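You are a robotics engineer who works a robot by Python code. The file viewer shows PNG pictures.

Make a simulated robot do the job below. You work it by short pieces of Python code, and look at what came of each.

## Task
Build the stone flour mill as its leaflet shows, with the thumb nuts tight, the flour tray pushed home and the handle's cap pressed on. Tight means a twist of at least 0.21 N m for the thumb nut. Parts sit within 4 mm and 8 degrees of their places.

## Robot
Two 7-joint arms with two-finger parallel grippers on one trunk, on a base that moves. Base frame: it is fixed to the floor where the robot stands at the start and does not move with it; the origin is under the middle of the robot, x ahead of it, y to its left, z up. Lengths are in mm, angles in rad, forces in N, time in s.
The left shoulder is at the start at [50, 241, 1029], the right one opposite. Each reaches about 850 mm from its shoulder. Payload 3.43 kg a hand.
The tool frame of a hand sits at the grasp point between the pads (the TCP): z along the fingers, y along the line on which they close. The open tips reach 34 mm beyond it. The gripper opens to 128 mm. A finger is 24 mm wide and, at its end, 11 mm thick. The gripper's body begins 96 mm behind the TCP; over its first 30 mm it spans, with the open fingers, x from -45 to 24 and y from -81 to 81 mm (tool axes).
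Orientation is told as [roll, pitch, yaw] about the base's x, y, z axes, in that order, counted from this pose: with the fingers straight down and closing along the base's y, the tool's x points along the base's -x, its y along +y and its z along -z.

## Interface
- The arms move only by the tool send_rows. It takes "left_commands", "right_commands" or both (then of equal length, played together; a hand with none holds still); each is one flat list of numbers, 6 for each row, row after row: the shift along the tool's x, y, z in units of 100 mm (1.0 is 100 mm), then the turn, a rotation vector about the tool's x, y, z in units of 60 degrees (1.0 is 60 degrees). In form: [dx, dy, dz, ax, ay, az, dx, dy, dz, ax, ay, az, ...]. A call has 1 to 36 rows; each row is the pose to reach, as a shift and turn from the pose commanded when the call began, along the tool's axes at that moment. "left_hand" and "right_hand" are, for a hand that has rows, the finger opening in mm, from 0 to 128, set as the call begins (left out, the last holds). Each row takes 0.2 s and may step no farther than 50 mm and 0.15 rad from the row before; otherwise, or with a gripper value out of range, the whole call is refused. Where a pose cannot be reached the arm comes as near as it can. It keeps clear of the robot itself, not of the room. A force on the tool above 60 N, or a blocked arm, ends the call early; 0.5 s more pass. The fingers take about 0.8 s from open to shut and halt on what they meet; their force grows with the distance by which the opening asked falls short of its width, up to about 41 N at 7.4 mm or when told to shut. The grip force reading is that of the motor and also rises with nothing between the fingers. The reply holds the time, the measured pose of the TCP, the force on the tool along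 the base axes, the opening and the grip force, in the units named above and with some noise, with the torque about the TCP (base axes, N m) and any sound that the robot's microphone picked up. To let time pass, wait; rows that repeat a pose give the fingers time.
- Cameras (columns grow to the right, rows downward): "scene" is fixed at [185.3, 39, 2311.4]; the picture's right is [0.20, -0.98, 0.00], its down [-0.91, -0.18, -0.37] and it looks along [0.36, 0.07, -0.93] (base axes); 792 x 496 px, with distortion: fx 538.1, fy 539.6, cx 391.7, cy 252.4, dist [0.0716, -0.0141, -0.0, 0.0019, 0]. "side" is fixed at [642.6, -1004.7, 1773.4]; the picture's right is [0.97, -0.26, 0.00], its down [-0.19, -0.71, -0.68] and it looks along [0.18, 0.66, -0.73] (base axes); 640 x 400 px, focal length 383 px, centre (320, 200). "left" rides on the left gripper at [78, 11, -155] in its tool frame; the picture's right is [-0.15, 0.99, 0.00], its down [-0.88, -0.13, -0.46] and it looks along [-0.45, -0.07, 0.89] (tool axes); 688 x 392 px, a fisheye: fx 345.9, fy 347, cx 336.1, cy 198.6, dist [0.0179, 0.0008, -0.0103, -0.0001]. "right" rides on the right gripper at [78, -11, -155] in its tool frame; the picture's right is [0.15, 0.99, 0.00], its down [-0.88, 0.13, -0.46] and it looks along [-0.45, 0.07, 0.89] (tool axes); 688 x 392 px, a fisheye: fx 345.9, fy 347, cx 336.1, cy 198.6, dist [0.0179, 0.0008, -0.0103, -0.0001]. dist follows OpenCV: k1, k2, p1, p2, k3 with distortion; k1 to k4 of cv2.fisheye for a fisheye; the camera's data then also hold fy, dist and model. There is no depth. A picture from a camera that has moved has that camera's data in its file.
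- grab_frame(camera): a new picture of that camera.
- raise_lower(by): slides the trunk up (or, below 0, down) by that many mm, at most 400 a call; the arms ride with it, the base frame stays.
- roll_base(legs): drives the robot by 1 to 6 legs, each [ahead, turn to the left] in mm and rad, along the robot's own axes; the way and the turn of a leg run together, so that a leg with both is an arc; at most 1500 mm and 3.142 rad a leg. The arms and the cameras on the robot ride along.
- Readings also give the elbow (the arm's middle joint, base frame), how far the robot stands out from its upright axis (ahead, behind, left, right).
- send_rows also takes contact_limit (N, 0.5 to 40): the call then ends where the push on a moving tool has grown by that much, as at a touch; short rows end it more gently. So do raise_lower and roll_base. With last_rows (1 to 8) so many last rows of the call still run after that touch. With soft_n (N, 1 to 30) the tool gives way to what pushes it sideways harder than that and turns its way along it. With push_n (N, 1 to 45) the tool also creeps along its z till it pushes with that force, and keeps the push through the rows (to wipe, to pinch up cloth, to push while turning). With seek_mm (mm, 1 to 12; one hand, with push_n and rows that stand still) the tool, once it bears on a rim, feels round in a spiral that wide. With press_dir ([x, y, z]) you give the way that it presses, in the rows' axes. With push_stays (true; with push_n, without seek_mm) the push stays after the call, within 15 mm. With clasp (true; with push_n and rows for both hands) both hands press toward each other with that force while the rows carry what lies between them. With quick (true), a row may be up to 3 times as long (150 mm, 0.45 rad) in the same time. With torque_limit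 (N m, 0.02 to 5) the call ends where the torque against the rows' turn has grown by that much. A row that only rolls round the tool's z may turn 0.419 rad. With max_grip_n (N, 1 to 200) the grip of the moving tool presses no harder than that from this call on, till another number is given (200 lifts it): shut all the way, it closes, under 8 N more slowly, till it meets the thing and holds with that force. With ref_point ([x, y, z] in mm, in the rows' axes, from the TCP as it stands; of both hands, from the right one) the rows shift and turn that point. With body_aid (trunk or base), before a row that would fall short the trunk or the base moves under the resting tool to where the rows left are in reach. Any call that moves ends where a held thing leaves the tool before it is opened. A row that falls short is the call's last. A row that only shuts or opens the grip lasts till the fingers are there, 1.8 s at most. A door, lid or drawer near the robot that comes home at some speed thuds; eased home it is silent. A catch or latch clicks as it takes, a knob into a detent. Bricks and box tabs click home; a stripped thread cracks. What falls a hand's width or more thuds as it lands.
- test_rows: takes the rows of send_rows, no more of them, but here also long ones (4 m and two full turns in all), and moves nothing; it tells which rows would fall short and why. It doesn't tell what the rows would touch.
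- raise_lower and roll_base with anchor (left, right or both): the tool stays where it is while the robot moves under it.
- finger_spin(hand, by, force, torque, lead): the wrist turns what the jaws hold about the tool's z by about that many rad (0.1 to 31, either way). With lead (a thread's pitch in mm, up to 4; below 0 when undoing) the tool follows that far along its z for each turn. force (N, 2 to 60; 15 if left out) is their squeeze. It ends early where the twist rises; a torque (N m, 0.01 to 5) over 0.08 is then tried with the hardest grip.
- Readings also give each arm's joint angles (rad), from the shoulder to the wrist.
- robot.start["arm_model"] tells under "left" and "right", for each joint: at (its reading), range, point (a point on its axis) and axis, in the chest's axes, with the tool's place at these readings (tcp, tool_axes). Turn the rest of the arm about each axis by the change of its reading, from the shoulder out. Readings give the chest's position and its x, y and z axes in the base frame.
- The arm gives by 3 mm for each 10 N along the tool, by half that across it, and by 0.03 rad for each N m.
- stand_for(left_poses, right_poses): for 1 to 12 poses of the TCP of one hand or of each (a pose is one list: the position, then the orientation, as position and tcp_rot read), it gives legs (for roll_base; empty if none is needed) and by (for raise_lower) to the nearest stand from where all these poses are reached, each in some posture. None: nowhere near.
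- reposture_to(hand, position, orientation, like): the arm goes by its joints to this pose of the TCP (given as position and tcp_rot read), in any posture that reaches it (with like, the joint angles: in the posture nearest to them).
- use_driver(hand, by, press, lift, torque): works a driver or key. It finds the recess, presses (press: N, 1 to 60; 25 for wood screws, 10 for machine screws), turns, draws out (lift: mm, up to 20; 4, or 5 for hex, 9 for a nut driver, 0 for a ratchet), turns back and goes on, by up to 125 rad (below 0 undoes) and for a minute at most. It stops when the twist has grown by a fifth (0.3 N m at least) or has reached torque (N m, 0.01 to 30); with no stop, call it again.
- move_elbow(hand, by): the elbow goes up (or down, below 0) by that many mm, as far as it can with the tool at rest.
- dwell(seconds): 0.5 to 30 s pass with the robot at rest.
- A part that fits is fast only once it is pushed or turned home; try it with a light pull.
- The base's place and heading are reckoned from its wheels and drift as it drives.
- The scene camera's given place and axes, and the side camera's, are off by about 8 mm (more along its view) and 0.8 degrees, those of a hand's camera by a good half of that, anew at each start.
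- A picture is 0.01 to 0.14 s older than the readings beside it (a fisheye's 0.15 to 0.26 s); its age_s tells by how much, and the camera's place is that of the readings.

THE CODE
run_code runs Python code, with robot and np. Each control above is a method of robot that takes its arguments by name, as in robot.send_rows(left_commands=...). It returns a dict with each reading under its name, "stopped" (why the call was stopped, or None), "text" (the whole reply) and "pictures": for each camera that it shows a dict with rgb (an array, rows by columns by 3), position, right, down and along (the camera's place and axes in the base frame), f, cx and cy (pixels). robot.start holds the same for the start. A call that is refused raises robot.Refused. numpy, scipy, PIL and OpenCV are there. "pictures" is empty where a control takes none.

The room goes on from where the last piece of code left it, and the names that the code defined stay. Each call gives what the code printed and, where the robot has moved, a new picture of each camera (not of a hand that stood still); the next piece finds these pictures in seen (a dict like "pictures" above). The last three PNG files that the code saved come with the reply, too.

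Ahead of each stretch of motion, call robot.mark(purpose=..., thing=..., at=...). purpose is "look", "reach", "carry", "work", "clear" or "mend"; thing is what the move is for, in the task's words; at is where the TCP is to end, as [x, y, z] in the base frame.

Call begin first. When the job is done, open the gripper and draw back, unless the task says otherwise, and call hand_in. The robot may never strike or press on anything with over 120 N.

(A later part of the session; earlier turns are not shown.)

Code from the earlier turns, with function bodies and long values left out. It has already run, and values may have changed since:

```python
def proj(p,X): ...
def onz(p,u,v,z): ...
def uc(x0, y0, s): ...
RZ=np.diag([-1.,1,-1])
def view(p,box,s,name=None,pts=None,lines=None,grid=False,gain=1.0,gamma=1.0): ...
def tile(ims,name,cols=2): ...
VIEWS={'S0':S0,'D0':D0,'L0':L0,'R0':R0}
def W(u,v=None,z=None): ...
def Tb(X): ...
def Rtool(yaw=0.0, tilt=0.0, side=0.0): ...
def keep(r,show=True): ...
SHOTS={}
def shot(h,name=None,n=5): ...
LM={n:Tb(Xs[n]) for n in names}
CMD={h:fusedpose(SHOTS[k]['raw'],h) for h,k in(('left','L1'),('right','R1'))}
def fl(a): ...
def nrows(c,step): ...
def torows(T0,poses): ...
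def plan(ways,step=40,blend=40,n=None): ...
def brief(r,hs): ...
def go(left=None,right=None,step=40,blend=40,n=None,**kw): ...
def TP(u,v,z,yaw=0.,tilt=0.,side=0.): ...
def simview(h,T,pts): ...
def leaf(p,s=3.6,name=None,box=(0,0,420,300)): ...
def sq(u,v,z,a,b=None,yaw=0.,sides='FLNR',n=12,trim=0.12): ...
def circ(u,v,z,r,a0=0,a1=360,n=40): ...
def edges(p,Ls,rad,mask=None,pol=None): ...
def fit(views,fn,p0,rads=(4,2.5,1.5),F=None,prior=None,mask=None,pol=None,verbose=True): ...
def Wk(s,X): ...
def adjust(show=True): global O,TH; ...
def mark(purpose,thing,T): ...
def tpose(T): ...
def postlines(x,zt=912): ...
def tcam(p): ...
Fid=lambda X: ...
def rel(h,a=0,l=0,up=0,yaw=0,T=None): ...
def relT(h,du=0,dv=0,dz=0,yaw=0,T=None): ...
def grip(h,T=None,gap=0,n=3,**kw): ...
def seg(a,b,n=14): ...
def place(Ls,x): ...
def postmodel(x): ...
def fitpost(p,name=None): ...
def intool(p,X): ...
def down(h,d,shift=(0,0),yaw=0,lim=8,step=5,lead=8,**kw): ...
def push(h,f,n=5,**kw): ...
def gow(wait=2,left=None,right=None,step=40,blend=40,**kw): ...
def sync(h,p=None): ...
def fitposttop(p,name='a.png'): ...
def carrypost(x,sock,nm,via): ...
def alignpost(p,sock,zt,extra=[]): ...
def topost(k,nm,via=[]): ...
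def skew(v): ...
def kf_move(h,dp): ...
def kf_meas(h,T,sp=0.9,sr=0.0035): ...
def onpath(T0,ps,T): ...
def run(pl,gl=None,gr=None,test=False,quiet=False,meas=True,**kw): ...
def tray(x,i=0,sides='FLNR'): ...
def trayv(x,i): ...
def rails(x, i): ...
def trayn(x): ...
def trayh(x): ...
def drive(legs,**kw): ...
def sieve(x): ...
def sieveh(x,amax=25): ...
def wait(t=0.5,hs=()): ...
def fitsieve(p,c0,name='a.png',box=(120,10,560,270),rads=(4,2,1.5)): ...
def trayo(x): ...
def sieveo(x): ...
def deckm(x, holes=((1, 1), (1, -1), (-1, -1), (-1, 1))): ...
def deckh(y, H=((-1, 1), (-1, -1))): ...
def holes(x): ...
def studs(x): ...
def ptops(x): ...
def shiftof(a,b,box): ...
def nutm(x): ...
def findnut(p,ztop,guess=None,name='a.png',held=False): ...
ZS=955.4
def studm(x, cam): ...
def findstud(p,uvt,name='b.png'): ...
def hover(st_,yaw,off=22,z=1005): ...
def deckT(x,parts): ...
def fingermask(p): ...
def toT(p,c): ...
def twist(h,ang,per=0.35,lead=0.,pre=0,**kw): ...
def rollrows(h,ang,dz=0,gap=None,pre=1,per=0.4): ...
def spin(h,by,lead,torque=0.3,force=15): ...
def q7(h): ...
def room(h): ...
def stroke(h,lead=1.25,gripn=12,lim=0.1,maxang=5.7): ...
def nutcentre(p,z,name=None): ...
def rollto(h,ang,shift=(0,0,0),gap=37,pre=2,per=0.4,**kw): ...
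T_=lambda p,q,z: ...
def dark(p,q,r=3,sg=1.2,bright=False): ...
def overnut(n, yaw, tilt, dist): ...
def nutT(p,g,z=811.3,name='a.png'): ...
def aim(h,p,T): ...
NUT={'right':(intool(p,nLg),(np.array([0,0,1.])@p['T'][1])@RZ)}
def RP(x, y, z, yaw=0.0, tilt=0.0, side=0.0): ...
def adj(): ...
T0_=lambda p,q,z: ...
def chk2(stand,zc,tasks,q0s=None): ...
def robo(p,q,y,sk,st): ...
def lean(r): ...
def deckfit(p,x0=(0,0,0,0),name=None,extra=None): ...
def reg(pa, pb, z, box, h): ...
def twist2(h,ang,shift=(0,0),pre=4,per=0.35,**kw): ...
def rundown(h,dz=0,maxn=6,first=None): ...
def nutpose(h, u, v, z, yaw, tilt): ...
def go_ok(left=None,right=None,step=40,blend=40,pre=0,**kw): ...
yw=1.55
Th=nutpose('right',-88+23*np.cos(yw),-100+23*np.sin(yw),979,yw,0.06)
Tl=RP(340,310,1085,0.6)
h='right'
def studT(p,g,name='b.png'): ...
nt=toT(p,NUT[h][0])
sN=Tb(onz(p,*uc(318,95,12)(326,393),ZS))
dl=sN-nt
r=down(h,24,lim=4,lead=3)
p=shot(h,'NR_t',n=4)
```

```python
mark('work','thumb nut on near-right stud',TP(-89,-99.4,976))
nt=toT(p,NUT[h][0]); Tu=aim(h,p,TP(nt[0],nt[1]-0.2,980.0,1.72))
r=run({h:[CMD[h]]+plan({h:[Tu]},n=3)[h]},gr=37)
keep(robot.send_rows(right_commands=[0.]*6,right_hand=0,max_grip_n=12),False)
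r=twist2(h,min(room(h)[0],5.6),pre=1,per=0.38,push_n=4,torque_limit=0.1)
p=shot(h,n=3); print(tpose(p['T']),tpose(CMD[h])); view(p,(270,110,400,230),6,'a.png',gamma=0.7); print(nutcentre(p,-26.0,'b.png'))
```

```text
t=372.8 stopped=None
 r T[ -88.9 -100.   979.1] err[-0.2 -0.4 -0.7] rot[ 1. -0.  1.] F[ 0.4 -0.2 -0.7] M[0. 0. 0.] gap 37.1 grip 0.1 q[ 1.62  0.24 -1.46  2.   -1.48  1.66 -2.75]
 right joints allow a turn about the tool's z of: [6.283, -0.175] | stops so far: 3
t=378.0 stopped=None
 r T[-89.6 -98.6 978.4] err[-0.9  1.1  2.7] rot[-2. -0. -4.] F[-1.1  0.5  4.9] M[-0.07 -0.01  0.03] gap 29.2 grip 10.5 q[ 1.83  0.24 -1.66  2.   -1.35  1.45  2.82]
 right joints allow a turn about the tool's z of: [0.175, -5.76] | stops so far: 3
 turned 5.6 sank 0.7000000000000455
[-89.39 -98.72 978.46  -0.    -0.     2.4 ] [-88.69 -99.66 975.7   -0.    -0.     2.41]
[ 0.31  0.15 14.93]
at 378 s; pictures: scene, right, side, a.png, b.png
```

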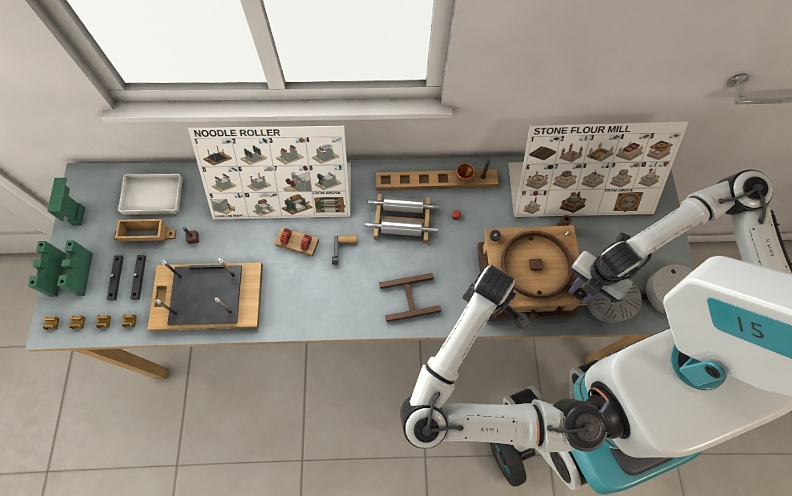

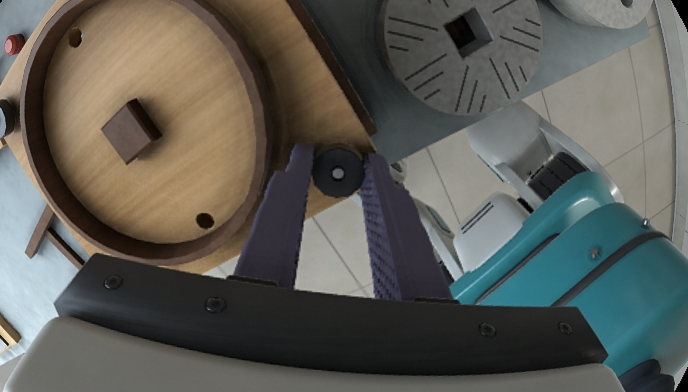

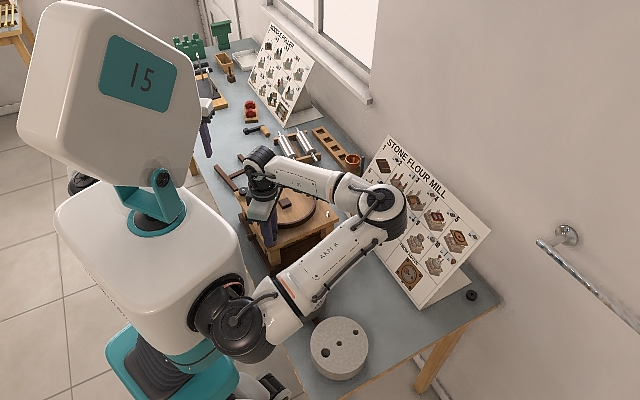

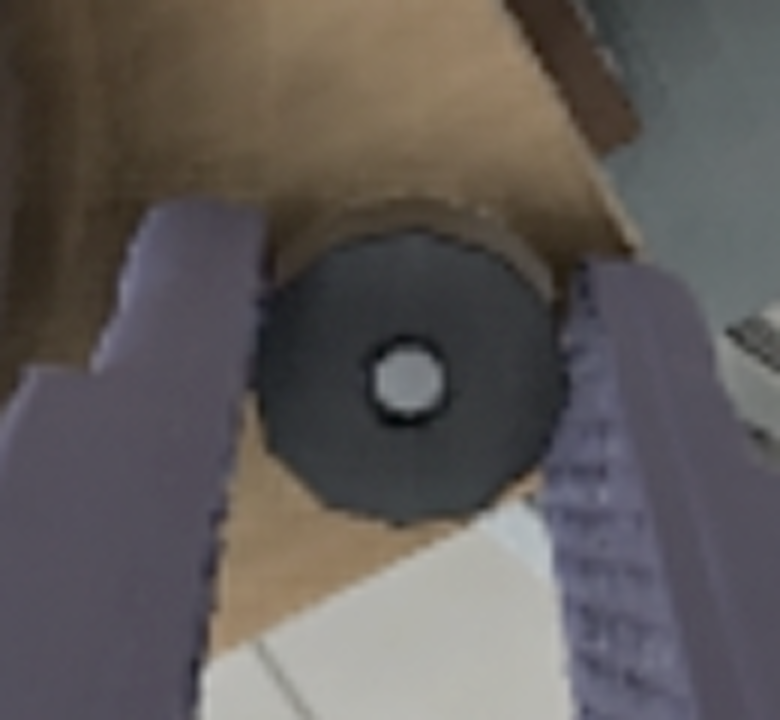

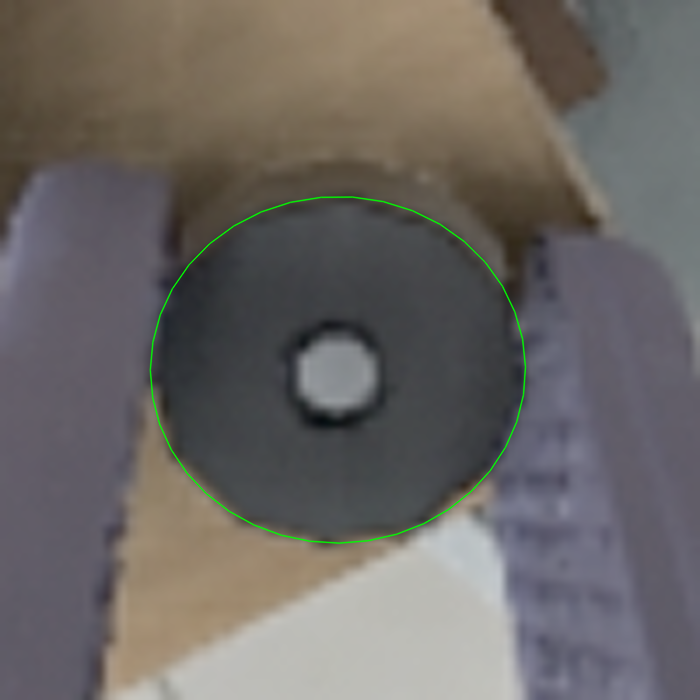

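```python
r=rundown('right',dz=3.0,maxn=5)
p=shot(h,n=3); view(p,(270,110,400,230),6,'a.png',gamma=0.7); print(tpose(p['T']),tpose(CMD[h]),q7(h)); print(nutcentre(p,-26.0))
```

```text
t=382.2 stopped=None
 r T[ -89.6 -100.3  979.8] err[-0.9 -0.6  1.1] rot[-2. -2.  1.] F[-0.3  0.7  0. ] M[-0.03  0.01  0.01] gap 37.4 grip 0.0 q[ 1.57  0.23 -1.43  2.   -1.51  1.7  -2.82]
 right joints allow a turn about the tool's z of: [6.283, -0.175] | stops so far: 3
t=386.9 stopped=None
 r T[-89.2 -98.5 979.9] err[-0.4  1.3  1.6] rot[-0. -0. -4.] F[-0.8 -1.  -0.2] M[-0.01 -0.02  0.04] gap 28.6 grip 9.7 q[ 1.82  0.24 -1.65  2.   -1.36  1.45  2.82]
 right joints allow a turn about the tool's z of: [0.175, -5.76] | stops so far: 3
 turned 5.667 sank -0.10000000000002274
t=391.5 stopped=None
 r T[-89.1 -98.5 979.9] err[-0.3  1.2  1.6] rot[3. 2. 2.] F[ 0.3  0.3 -0.2] M[-0.05 -0.   -0.02] gap 36.8 grip 0.1 q[ 1.57  0.23 -1.43  2.   -1.51  1.7  -2.83]
 right joints allow a turn about the tool's z of: [6.283, -0.175] | stops so far: 3
t=396.4 stopped=None
 r T[-88.8 -97.3 978.3] err[0.1 2.3 0.5] rot[-1. -2.  3.] F[ 0.   0.4 -0.1] M[ 0.03  0.02 -0.03] gap 28.5 grip 10.3 q[ 1.8   0.24 -1.64  2.   -1.37  1.46  2.82]
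 right joints allow a turn about the tool's z of: [0.175, -5.76] | stops so far: 3
 turned 5.676 sank 1.5
t=401.5 stopped=None
 r T[-87.2 -99.2 975.8] err[ 1.7  0.4 -2. ] rot[ 3. -1. -3.] F[ 0.5  0.7 -0.1] M[ 0.06 -0.04  0.  ] gap 36.5 grip 0.1 q[ 1.57  0.23 -1.43  2.   -1.51  1.7  -2.82]
 right joints allow a turn about the tool's z of: [6.283, -0.175] | stops so far: 3
t=406.1 stopped=None
 r T[-88.5 -99.  975.4] err[ 0.2  0.5 -0.7] rot[-2.  3.  2.] F[-0.8 -0.4  0.1] M[-0.01  0.    0.03] gap 28.8 grip 10.7 q[ 1.79  0.24 -1.62  2.   -1.38  1.48  2.82]
 right joints allow a turn about the tool's z of: [0.175, -5.76] | stops so far: 3
 turned 5.6690000000000005 sank 0.39999999999997726
t=410.4 stopped=None
 r T[-88.2 -99.5 975.8] err[ 0.5 -0.  -0.3] rot[-0.  3.  1.] F[-0.7  0.3 -0.6] M[ 0.01  0.01 -0.01] gap 36.8 grip 0.0 q[ 1.57  0.24 -1.44  2.01 -1.51  1.69 -2.82]
 right joints allow a turn about the tool's z of: [6.283, -0.175] | stops so far: 3
t=413.4 stopped=stopped in row 7 (right hand): the torque grew by the amount asked; the commanded pose is now the measured one
 r T[-89.2 -98.7 977.2] err[-0.6  0.8  1.6] rot[-3. -4. -0.] F[-0.4  0.2  0.1] M[ 0.    0.08 -0.07] gap 29.1 grip 11.4 q[ 1.63  0.24 -1.49  2.   -1.48  1.63 -0.54]
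 right joints allow a turn about the tool's z of: [3.491, -2.443] | stops so far: 3 | stopped in row 7 (right hand): the torque grew by the amount asked; the commanded pose is now the measured one
 turned 2.2849608661388965 sank -1.400000000000091
[-88.92 -99.66 977.01   0.    -0.    -0.49] [-88.62 -99.54 975.58   0.     0.    -0.49] -0.536
[ 1.31 -0.04 14.65]
at 413 s; pictures: scene, right, side, a.png
```

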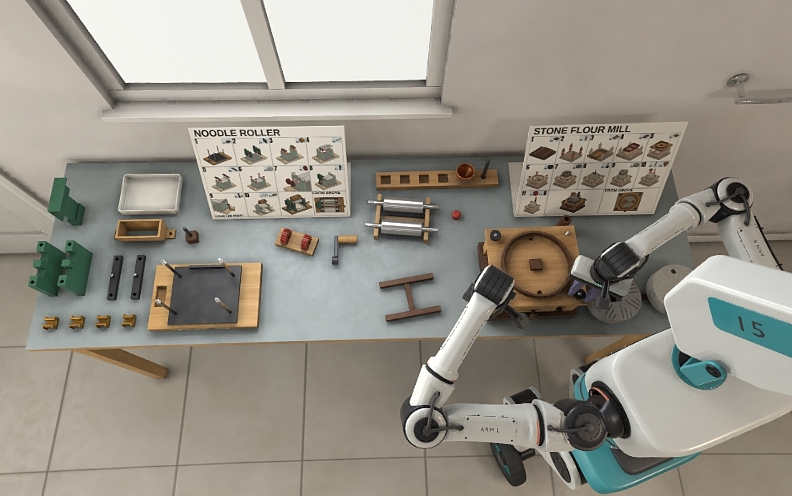

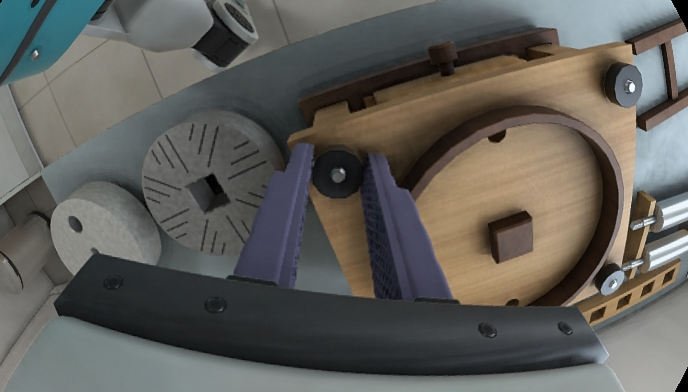

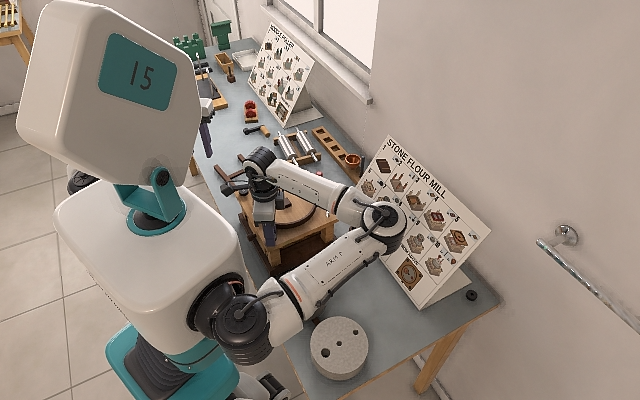

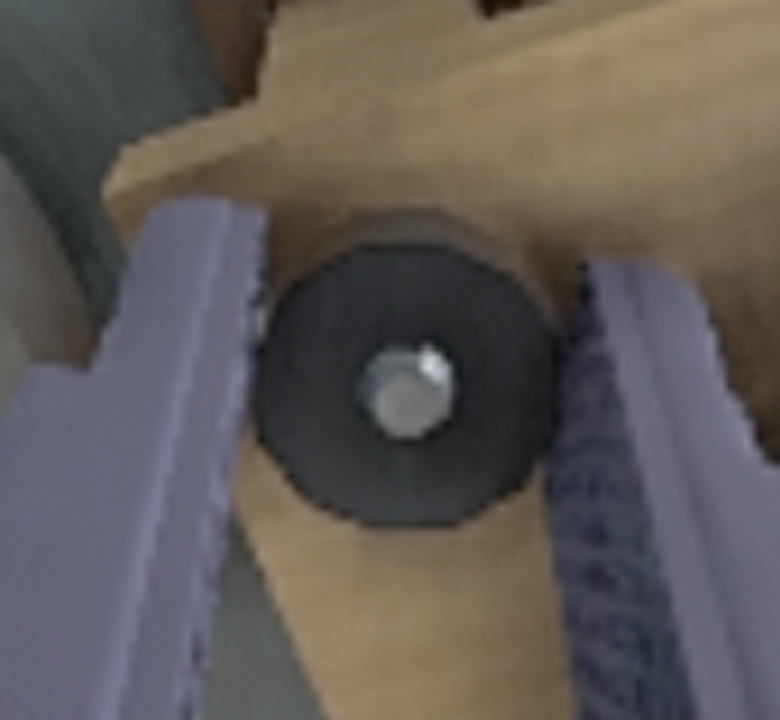

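```python
r=keep(robot.send_rows(right_commands=[0.]*6,right_hand=0,max_grip_n=200),False)
r=spin(h,3.0,1.25,torque=0.3); print(r['text'][-200:])
p=shot(h,'NR_done',n=5); view(p,(270,110,400,230),6,'a.png',gamma=0.7); print(tpose(p['T']),tpose(CMD[h]),q7(h))
```

```text
t=433.1 stopped=None
 r T[-87.9 -98.4 974.3] err[0. 0. 0.] rot[0. 0. 0.] F[ 0.3  0.9 -0.4] M[-0.01 -0.02  0.03] gap 44.5 grip 0.1 q[ 1.62  0.24 -1.48  2.   -1.48  1.65  1.92]
 stops so far: 3 | fingers rolled: 3.002 | strokes: 3
 out: [417.0, 280.0, 593.0, 349.0]
chest position: [451.1, -546.8, 1169.9]
chest axes: [[0.8041, 0.5944, 0.0], [-0.5944, 0.8041, 0.0], [0.0, 0.0, 1.0]]
stops so far: 3
fingers rolled: 3.002
strokes: 3
[-88.17 -97.77 975.27   0.    -0.    -2.96] [-87.86 -98.4  974.3    0.    -0.    -2.96] 1.922
at 433 s; pictures: scene, right, side, a.png
```

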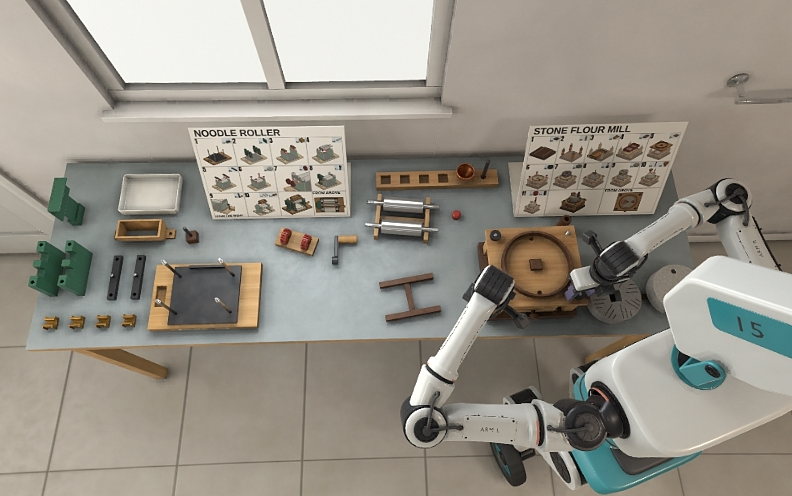

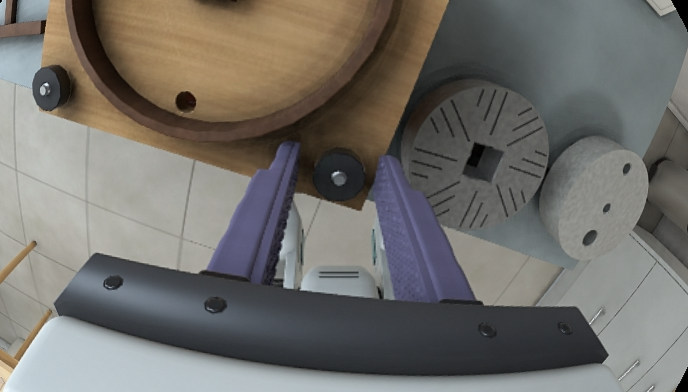

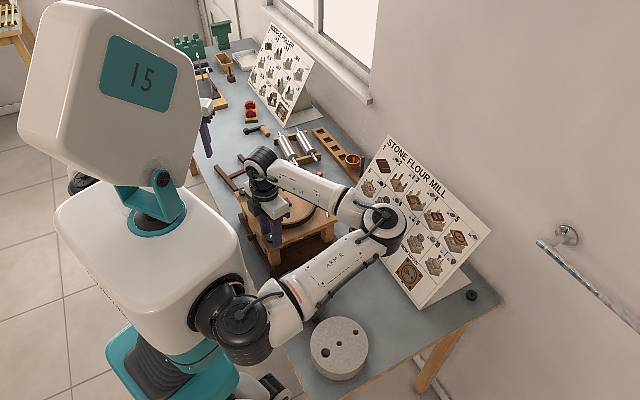

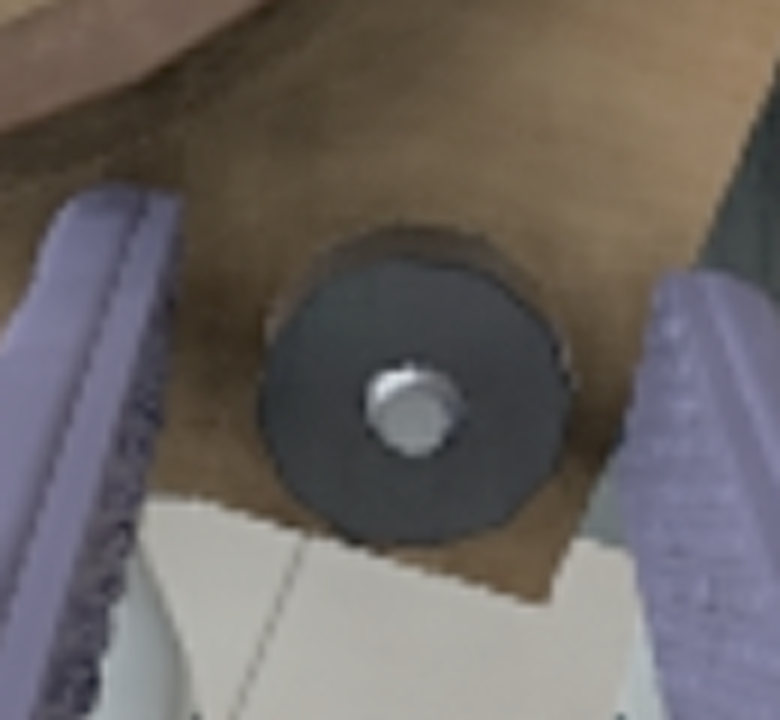

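```python
zt=intool(p,[-89,-99,949.4])[2]; y=nutcentre(p,zt,'b.png'); print(zt,y)
r=rollto(h,-1.6,(y[0]*0.8,y[1]*0.8,0.5),gap=40,pre=0)
r=spin(h,6.0,1.25,torque=0.3); print(r['text'][-200:])
p=shot(h,'NR_done',n=5); view(p,(270,110,400,230),6,'a.png',gamma=0.7); print(tpose(p['T']),tpose(CMD[h]),q7(h))
```

```text
-25.867069076187445 [ 2.82  1.13 14.84]
t=434.6 stopped=None
 r T[-91.  -99.  977.1] err[-1.1  0.7  2.3] rot[-2. -4. -5.] F[-0.2 -0.4 -1.1] M[-0.01  0.01  0.01] gap 39.8 grip 0.0 q[ 1.58  0.23 -1.44  2.01 -1.5   1.69  0.34]
 right joints allow a turn about the tool's z of: [2.618, -3.316] | stops so far: 3
t=468.1 stopped=the twist at the wrist rose to the torque asked for
 r T[-89.5 -99.9 977.1] err[0. 0. 0.] rot[0. 0. 0.] F[-0.2  0.9  0.7] M[-0.02 -0.04  0.01] gap 44.0 grip 0.1 q[ 1.56  0.23 -1.42  2.   -1.51  1.71 -0.14]
 stops so far: 3 | fingers rolled: 2.548 | strokes: 5 | stopped: the twist at the wrist rose to the torque asked for
46.8, 1169.9]
chest axes: [[0.8041, 0.5944, 0.0], [-0.5944, 0.8041, 0.0], [0.0, 0.0, 1.0]]
stops so far: 3
fingers rolled: 2.548
strokes: 5
stopped: the twist at the wrist rose to the torque asked for
[ -89.29 -100.23  976.76   -0.      0.     -0.88] [-89.46 -99.9  977.1   -0.     0.    -0.88] -0.14
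at 468 s; pictures: scene, right, side, b.png, a.png
```

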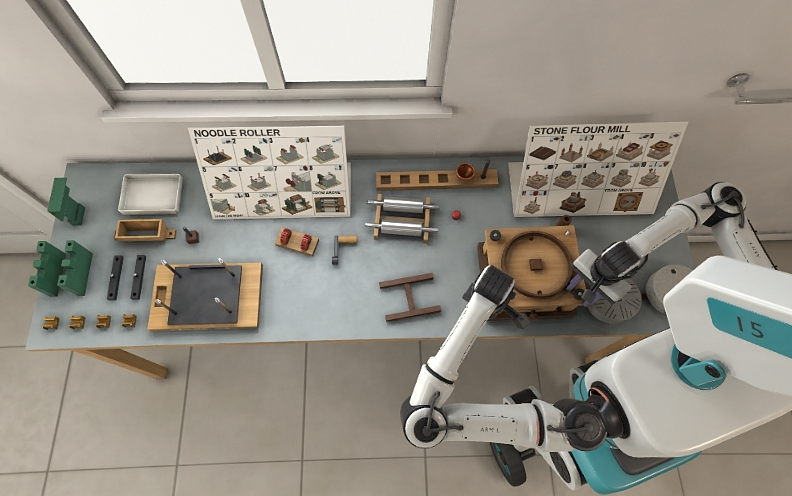

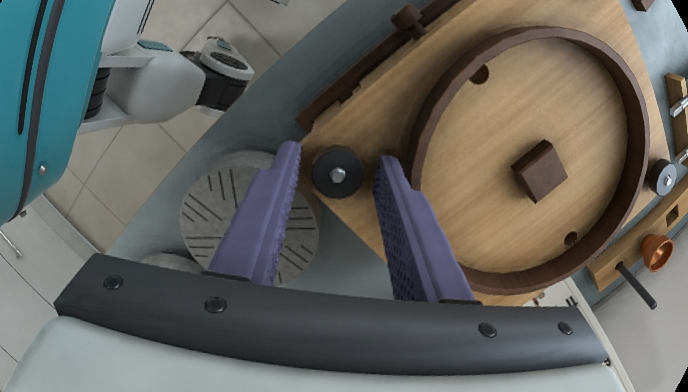

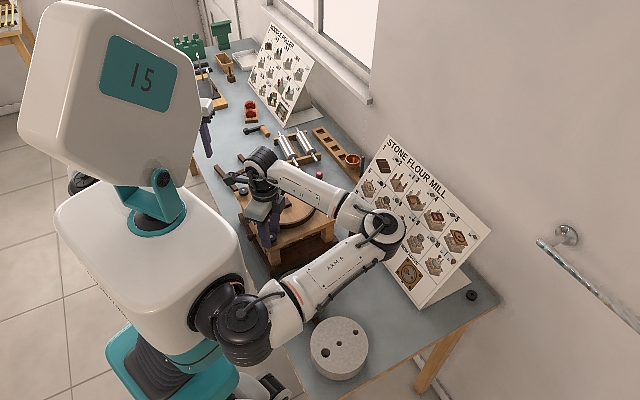

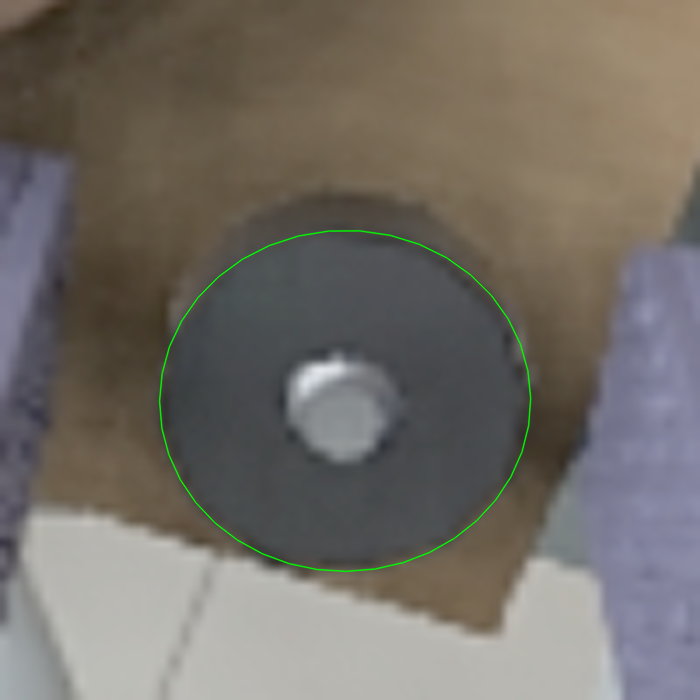

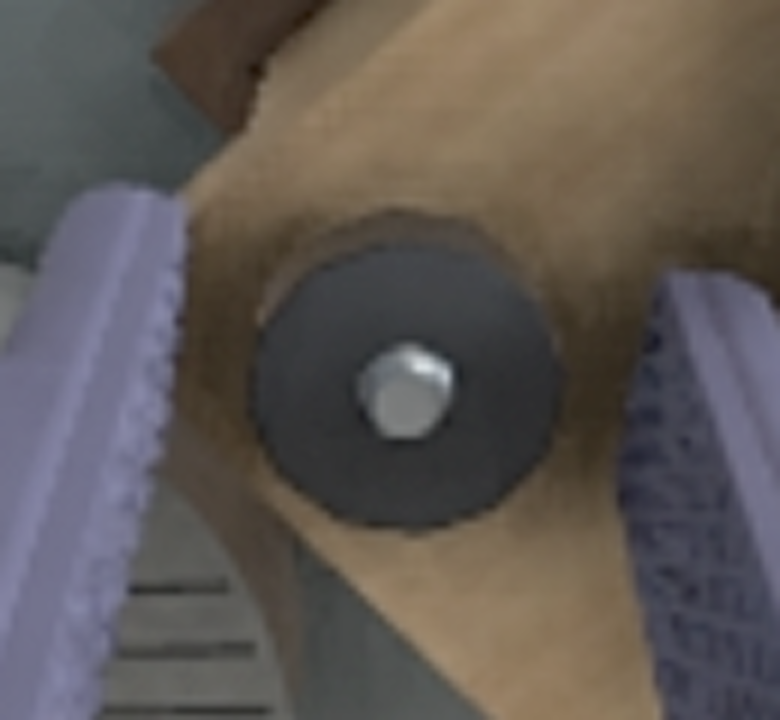

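```python
print(list(SHOTS))
ims=[]
for nm,q,c in(('l9a FL',VIEWS['l9a'],(88,100)),('NL_h FL',SHOTS['NL_h'],(88,100)),('NR_done FL',SHOTS['NR_done'],(88,100))):
    uv=proj(q,W(*c,949))[0]; ims.append(view(q,(uv[0]-25,uv[1]-25,uv[0]+25,uv[1]+25),9,gamma=0.6))
pl_=shot('left','l9b')
for c in((88,100),(-88,100)):
    uv=proj(pl_,W(*c,949))[0]; ims.append(view(pl_,(uv[0]-25,uv[1]-25,uv[0]+25,uv[1]+25),9,gamma=0.6))
tile(ims,'a.png',cols=3)
q=VIEWS['r9a']; view(q,(90,100,230,260),6,'b.png',gamma=0.7)
view(SHOTS['d3'],(420,200,520,330),8,'c.png',gamma=0.8)
```

```text
['L1', 'R1', 'L2', 'R2', 'L3', 'L4', 'R4', 'L5', 'L7', 'L8', 'L9', 'L10', 'R5', 'R6', 'R7', 'R8', 'R9', 'L11', 'R10', 'L12', 'L13', 'L14', 'L15', 'L16', 'R11', 'L17', 'R12', 'L18', 'L19', 'L20', 'R13', 'R14', 'R15', 'R16', 'R17', 'R18', 'R19', 'R20', 's_a', 'd_a', 's3', 'd3', 'r3a', 'nL_h', 'nL_g', 'l4a', 'r4a', 'nF_h', 'nF_g', 'l5a', 'r5a', 'l6a', 'r6a', 'r7a', 'l8a', 'r8a', 'l9a', 'r9a', 'NL_h', 'NL_t', 'NR_h', 'NR_t', 'NR_done']
at 468 s; pictures: a.png, b.png, c.png
```

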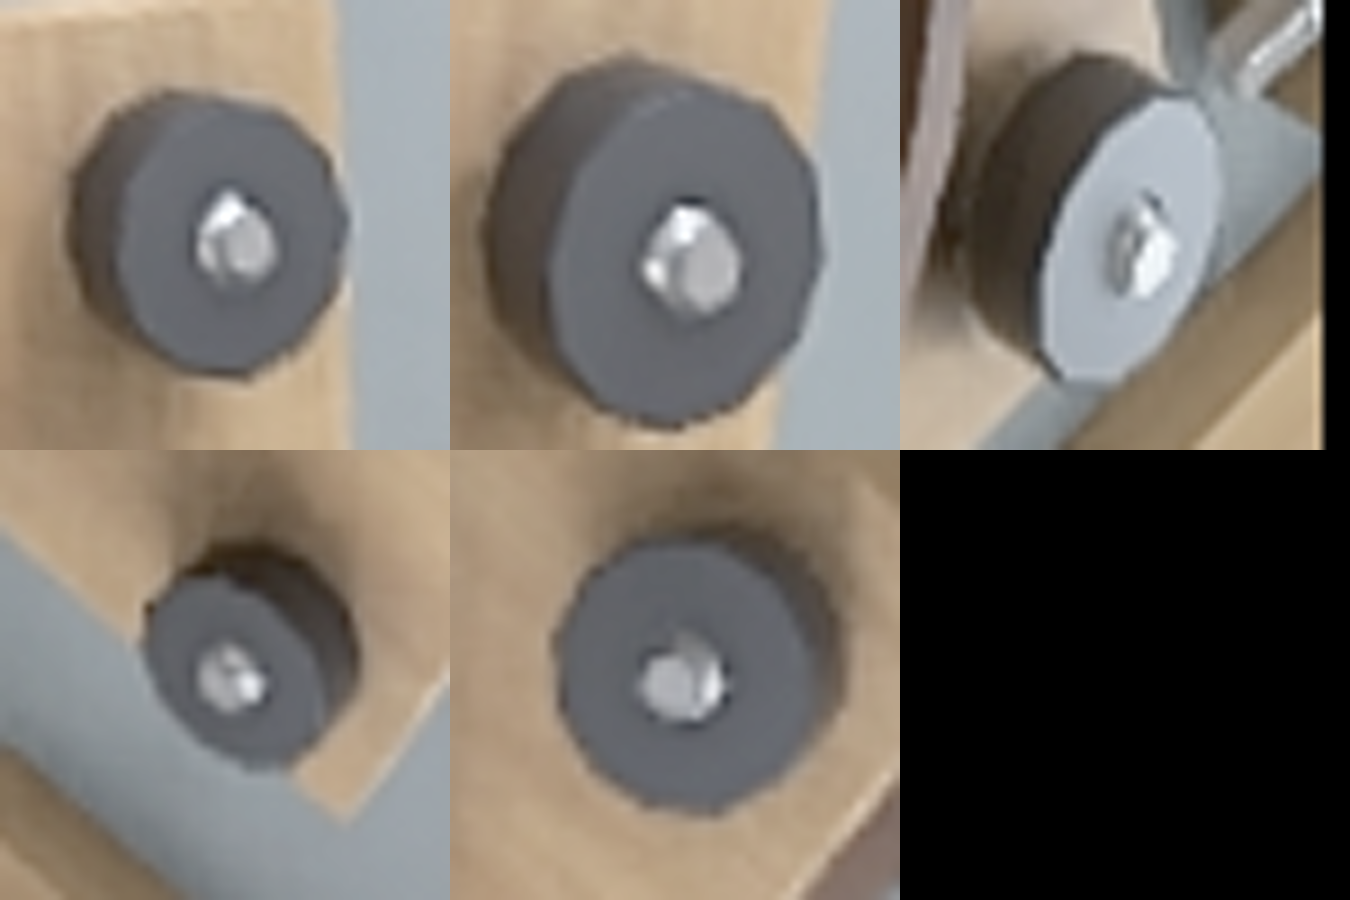

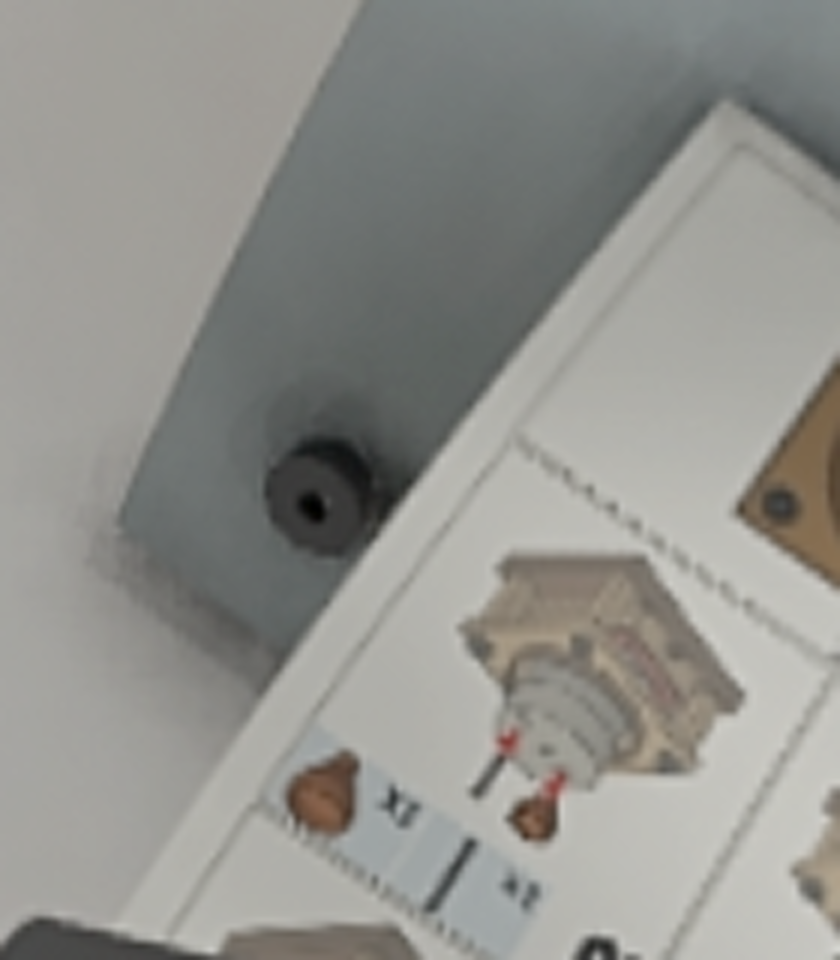

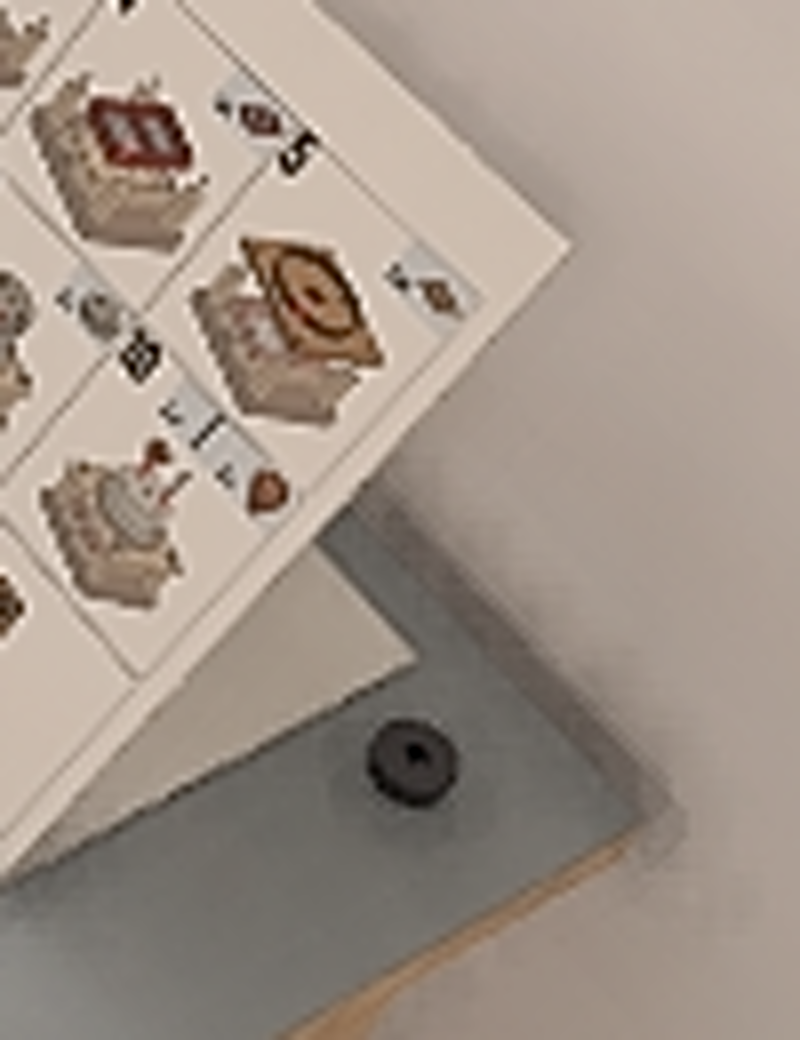

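```python
A=uc(90,100,6); q=VIEWS['r9a']
nR=Tb(onz(q,*A(313,506),811.3)); print('nut',nR,'table corner',Tb(onz(q,*A(118,520),797)),Tb(onz(q,*A(275,655),797)))
print({k:LM[k].round(1) for k in('leafBR','leafTR')})
yR,tR=-2.09,-0.5
def tipon(n,back,yaw=yR,tilt=tR):
    R=Rtool(yaw,tilt); return (W(n[0],n[1],802.8)-R@Fid([4,0,-36.5])-R[:,2]*back,R)
for b in(0,45,140): print(b,tpose(tipon(nR,b)))
Th=tipon(nR,50); mark('reach','last thumb nut',tipon(nR,0))
w=[relT(h,dz=55),TP(40,-360,1040,-1.5,-0.15),TP(215,-545,1000,-2.0,-0.4),tipon(nR,140),Th]
pl=plan({h:w},38,50)
# clearance of camera, body corners and wrist from the leaflet
def leafd(X):
    X=Tb(X); a=np.array([197,800.]); b=np.array([352,1062.]); t=np.clip(((X[[0,2]]-a)@(b-a))/((b-a)@(b-a)),0,1); return np.hypot(np.linalg.norm(X[[0,2]]-a-t*(b-a)),max(-423-X[1],0))
P_={'cam':[78,-11,-155],'b1':[24,81,-96],'b2':[24,-81,-96],'b3':[24,81,-126],'b4':[24,-81,-126],'b5':[-45,81,-96],'b6':[-45,-81,-96],'wrist':[0,0,-236],'tip':[12,-33,36]}
for k,c in P_.items():
    Xs=[T[0]+T[1]@c for T in pl[h]+[tipon(nR,0)]]; print(k,round(min(leafd(X) for X in Xs)),'max u',round(max(Tb(X)[0] for X in Xs)))
run(pl,test=True)
```

```text
nut [ 350.42 -455.18  811.3 ] table corner [ 408.85 -507.92  797.  ] [ 415.72 -449.87  797.  ]
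{'leafBR': array([ 194. , -418.2,  805. ]), 'leafTR': array([ 347.4, -421.9, 1060.8])}
0 [ 343.47 -467.33  836.75    0.      0.5    -2.09]
45 [ 332.77 -486.06  876.24    0.      0.5    -2.09]
140 [ 310.17 -525.6   959.61    0.      0.5    -2.09]
cam 45 max u 331
b1 148 max u 401
b2 29 max u 261
b3 148 max u 394
b4 50 max u 254
b5 187 max u 371
b6 81 max u 231
wrist 150 max u 287
tip 60 max u 329
23 rows: every row is in reach
at 468 s; pictures: scene, side
```

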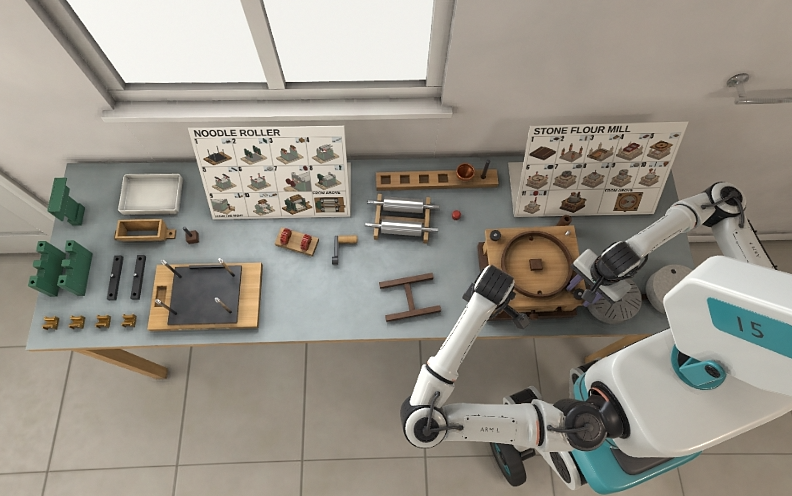

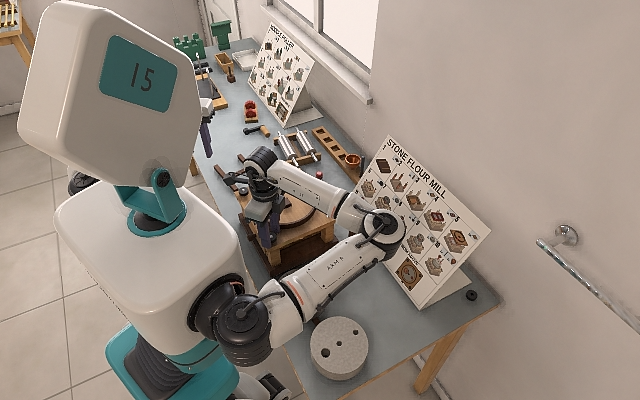

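```python
r=run(pl); print(lean(r)); wait(0.5,[h]); p=shot(h,'nR_h')
nR2=nutT(p,nR); print(nR2,tpose(p['T']))
```

```text
t=473.1 stopped=None
 r T[ 329.3 -488.8  879. ] err[-2.2 -0.7 -1.6] rot[ 3.  3. -6.] F[-0.   0.2 -0.2] M[-0.03 -0.   -0.01] gap 44.0 grip 0.0 q[ 1.22  1.09 -1.29  0.93 -1.26  1.15 -0.99]
 right joints allow a turn about the tool's z of: [4.014, -1.92] | stops so far: 3
[]
fit [349.749, -453.718, 4.474] med 0.25 px, used 21/30
fit [349.726, -453.77, 15.011] med 0.26 px, used 44/60
[ 349.73 -453.77  811.3 ] [ 329.21 -488.76  878.99   -0.      0.5    -2.1 ]
at 474 s; pictures: scene, right, side, a.png
```

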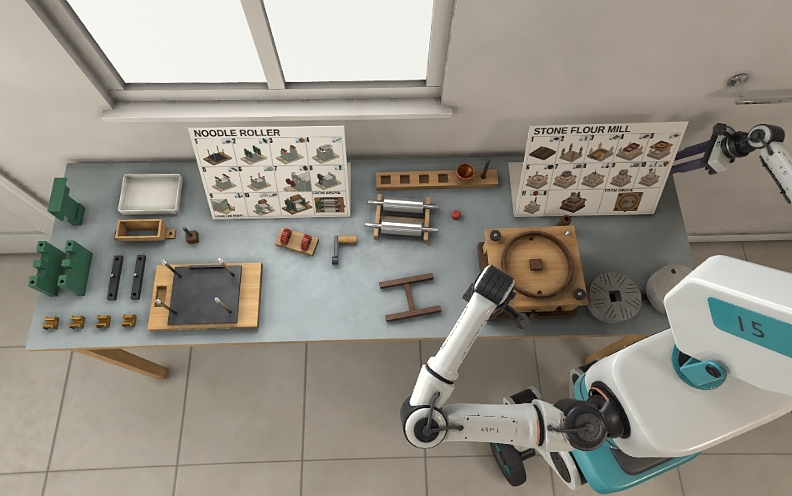

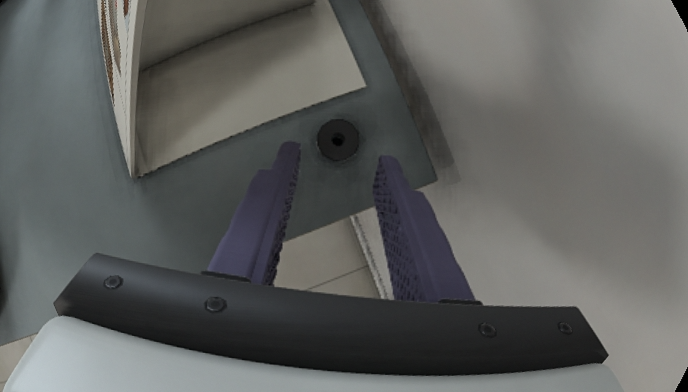

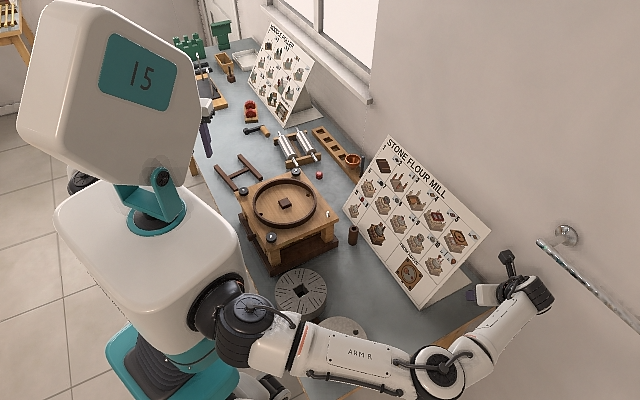

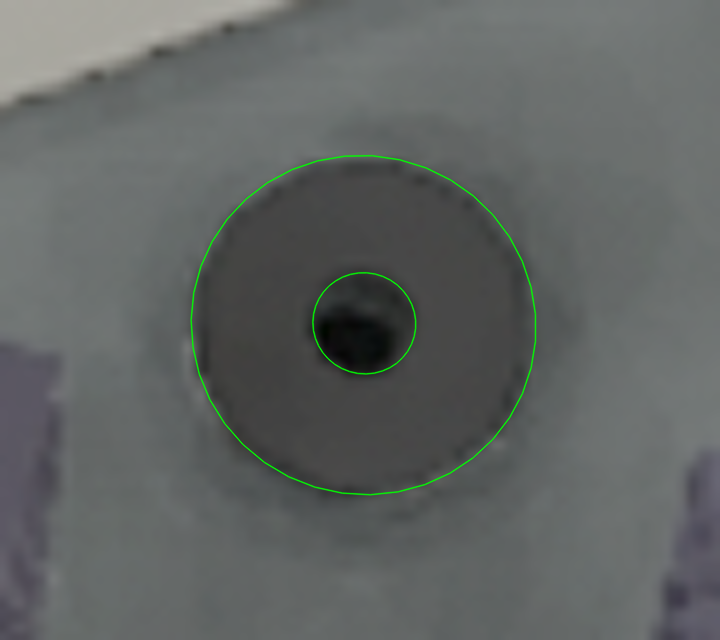

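```python
Tg=aim(h,p,tipon(nR2,0))
r=go(right=[Tg],step=14,contact_limit=5)
if not r['stopped']:
    r=grip(h,gap=0,n=4)
p=shot(h,'nR_g'); print(tpose(p['T']))
def nutT2(p,g,z,name='a.png'):
    y=fit(p,lambda y:circ(y[0],y[1],z,y[2],n=50),[g[0],g[1],14.6],rads=(3,2,1.2),prior=[3,3,0.4])
    uv=proj(p,W(y[0],y[1],z))[0]
    view(p,(uv[0]-45,uv[1]-40,uv[0]+45,uv[1]+40),8,name,lines=[W(l) for l in circ(y[0],y[1],z,y[2])+circ(y[0],y[1],z,4.3)],gamma=0.6); return np.array([y[0],y[1],z])
nRg=nutT2(p,nR2,811.3); NUT[h]=(intool(p,nRg),(np.array([0,0,1.])@p['T'][1])@RZ); print(NUT[h])
```

```text
t=476.3 stopped=None
 r T[ 344.4 -465.8  836.8] err[ 1.4  0.5 -0.2] rot[ 4.  1. -6.] F[ 0.4 -1.  -0.4] M[0.   0.01 0.03] gap 44.0 grip 0.0 q[ 1.17  0.97 -1.29  0.79 -1.26  1.1  -1.05]
 right joints allow a turn about the tool's z of: [4.014, -1.92] | stops so far: 3
t=477.6 stopped=None
 r T[ 344.3 -466.3  836.5] err[ 0.9 -0.1 -0.4] rot[ 2.  3. -0.] F[-0.3 -0.1  0.7] M[-0.03  0.01 -0.02] gap 29.0 grip 40.8 q[ 1.17  0.96 -1.28  0.78 -1.25  1.1  -1.06]
 right joints allow a turn about the tool's z of: [4.014, -1.92] | stops so far: 3
[ 343.   -466.01  836.53   -0.      0.5    -2.09]
fit [349.778, -454.284, 14.77] med 0.28 px, used 37/50
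(array([  0.22,   0.22, -28.63]), array([-0.48, -0.  ,  0.88]))
at 478 s; pictures: scene, right, side, a.png
```

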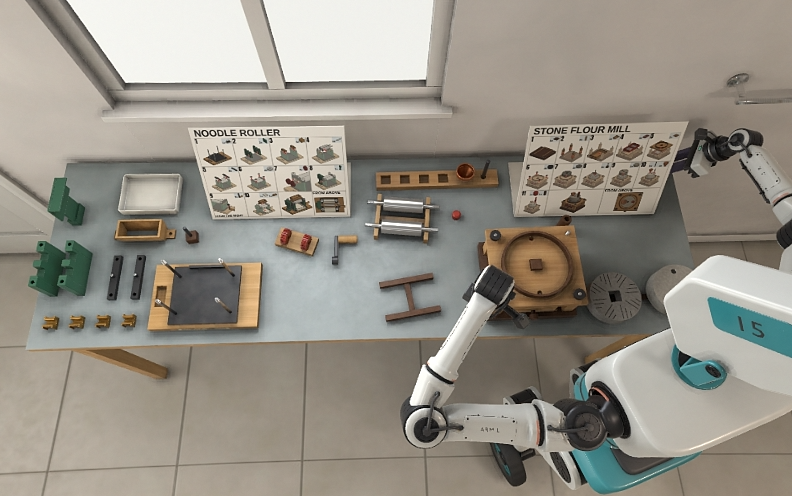

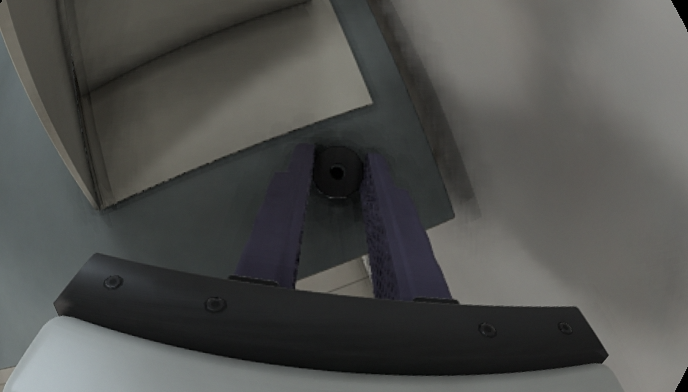

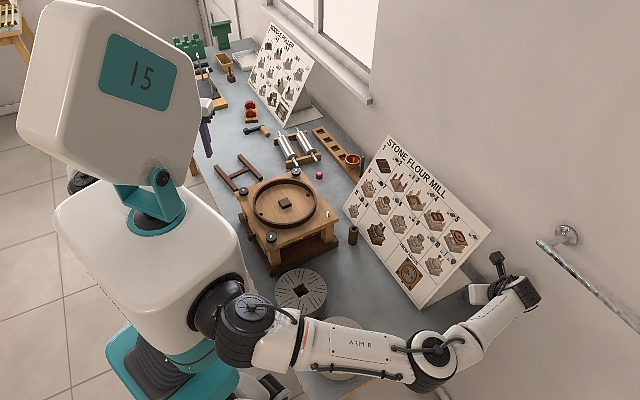

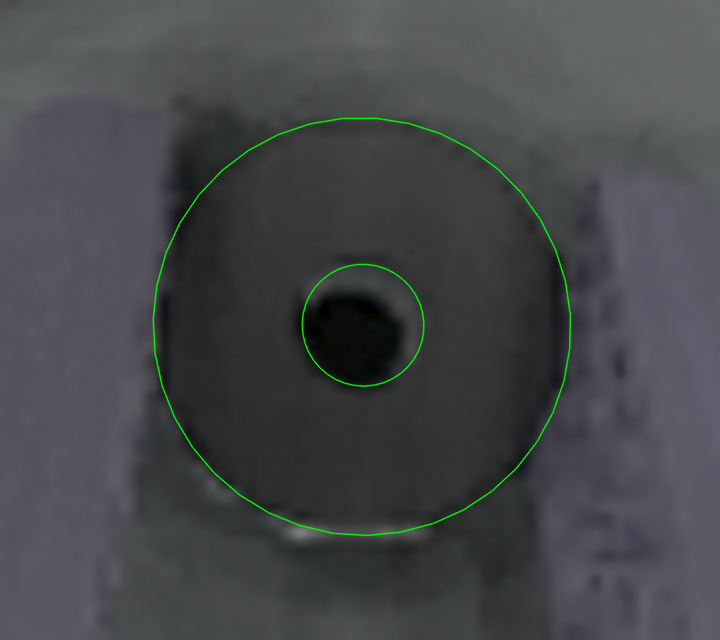

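```python
Th=nutpose(h,88+23*np.cos(yR),-100+23*np.sin(yR),979,yR,tR); mark('carry','last thumb nut to far-right stud',nutpose(h,88,-100,954,yR,tR))
T0=CMD[h]
w=[(T0[0]-T0[1][:,2]*110,T0[1]),TP(200,-520,1000,yR,tR),TP(90,-250,1050,yR,tR),relT(h,dz=25,T=Th),Th]
pl=plan({h:w},38,50)
for k,c in P_.items():
    Xs=[T[0]+T[1]@c for T in pl[h]]; print(k,round(min(leafd(X) for X in Xs)),end='; ')
r=go_ok(right=w,step=38,blend=50); wait(0.5,[h]); p=shot(h,'FR_h')
sN=studT(p,(88,-100)); nt=toT(p,NUT[h][0]); nt2=nutT2(p,nt,nt[2]); print('stud',sN,'nut',nt,nt2,tpose(p['T']))
```

```text
cam 47; b1 147; b2 35; b3 147; b4 56; b5 184; b6 86; wrist 155; tip 52; t=482.1 stopped=None
 r T[  70.1 -133.4 1002.9] err[ 0.4 -1.8 -1.3] rot[ 1. -6. -2.] F[-0.4 -0.1 -0.6] M[ 0.02 -0.01  0.03] gap 29.0 grip 40.9 q[ 1.48  0.76 -1.32  2.13 -1.84  1.36  0.67]
 right joints allow a turn about the tool's z of: [2.618, -3.665] | stops so far: 3
fit [85.994, -100.641, 3.812] med 0.14 px, used 28/36
box [313. 108.]
fit [75.196, -121.853, 14.732] med 0.24 px, used 41/50
stud [  85.99 -100.64  955.4 ] nut [  75.31 -121.83  978.28] [  75.2  -121.85  978.28] [  68.28 -133.51 1003.46    0.      0.5    -2.09]
at 483 s; pictures: scene, right, side, b.png, a.png
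```

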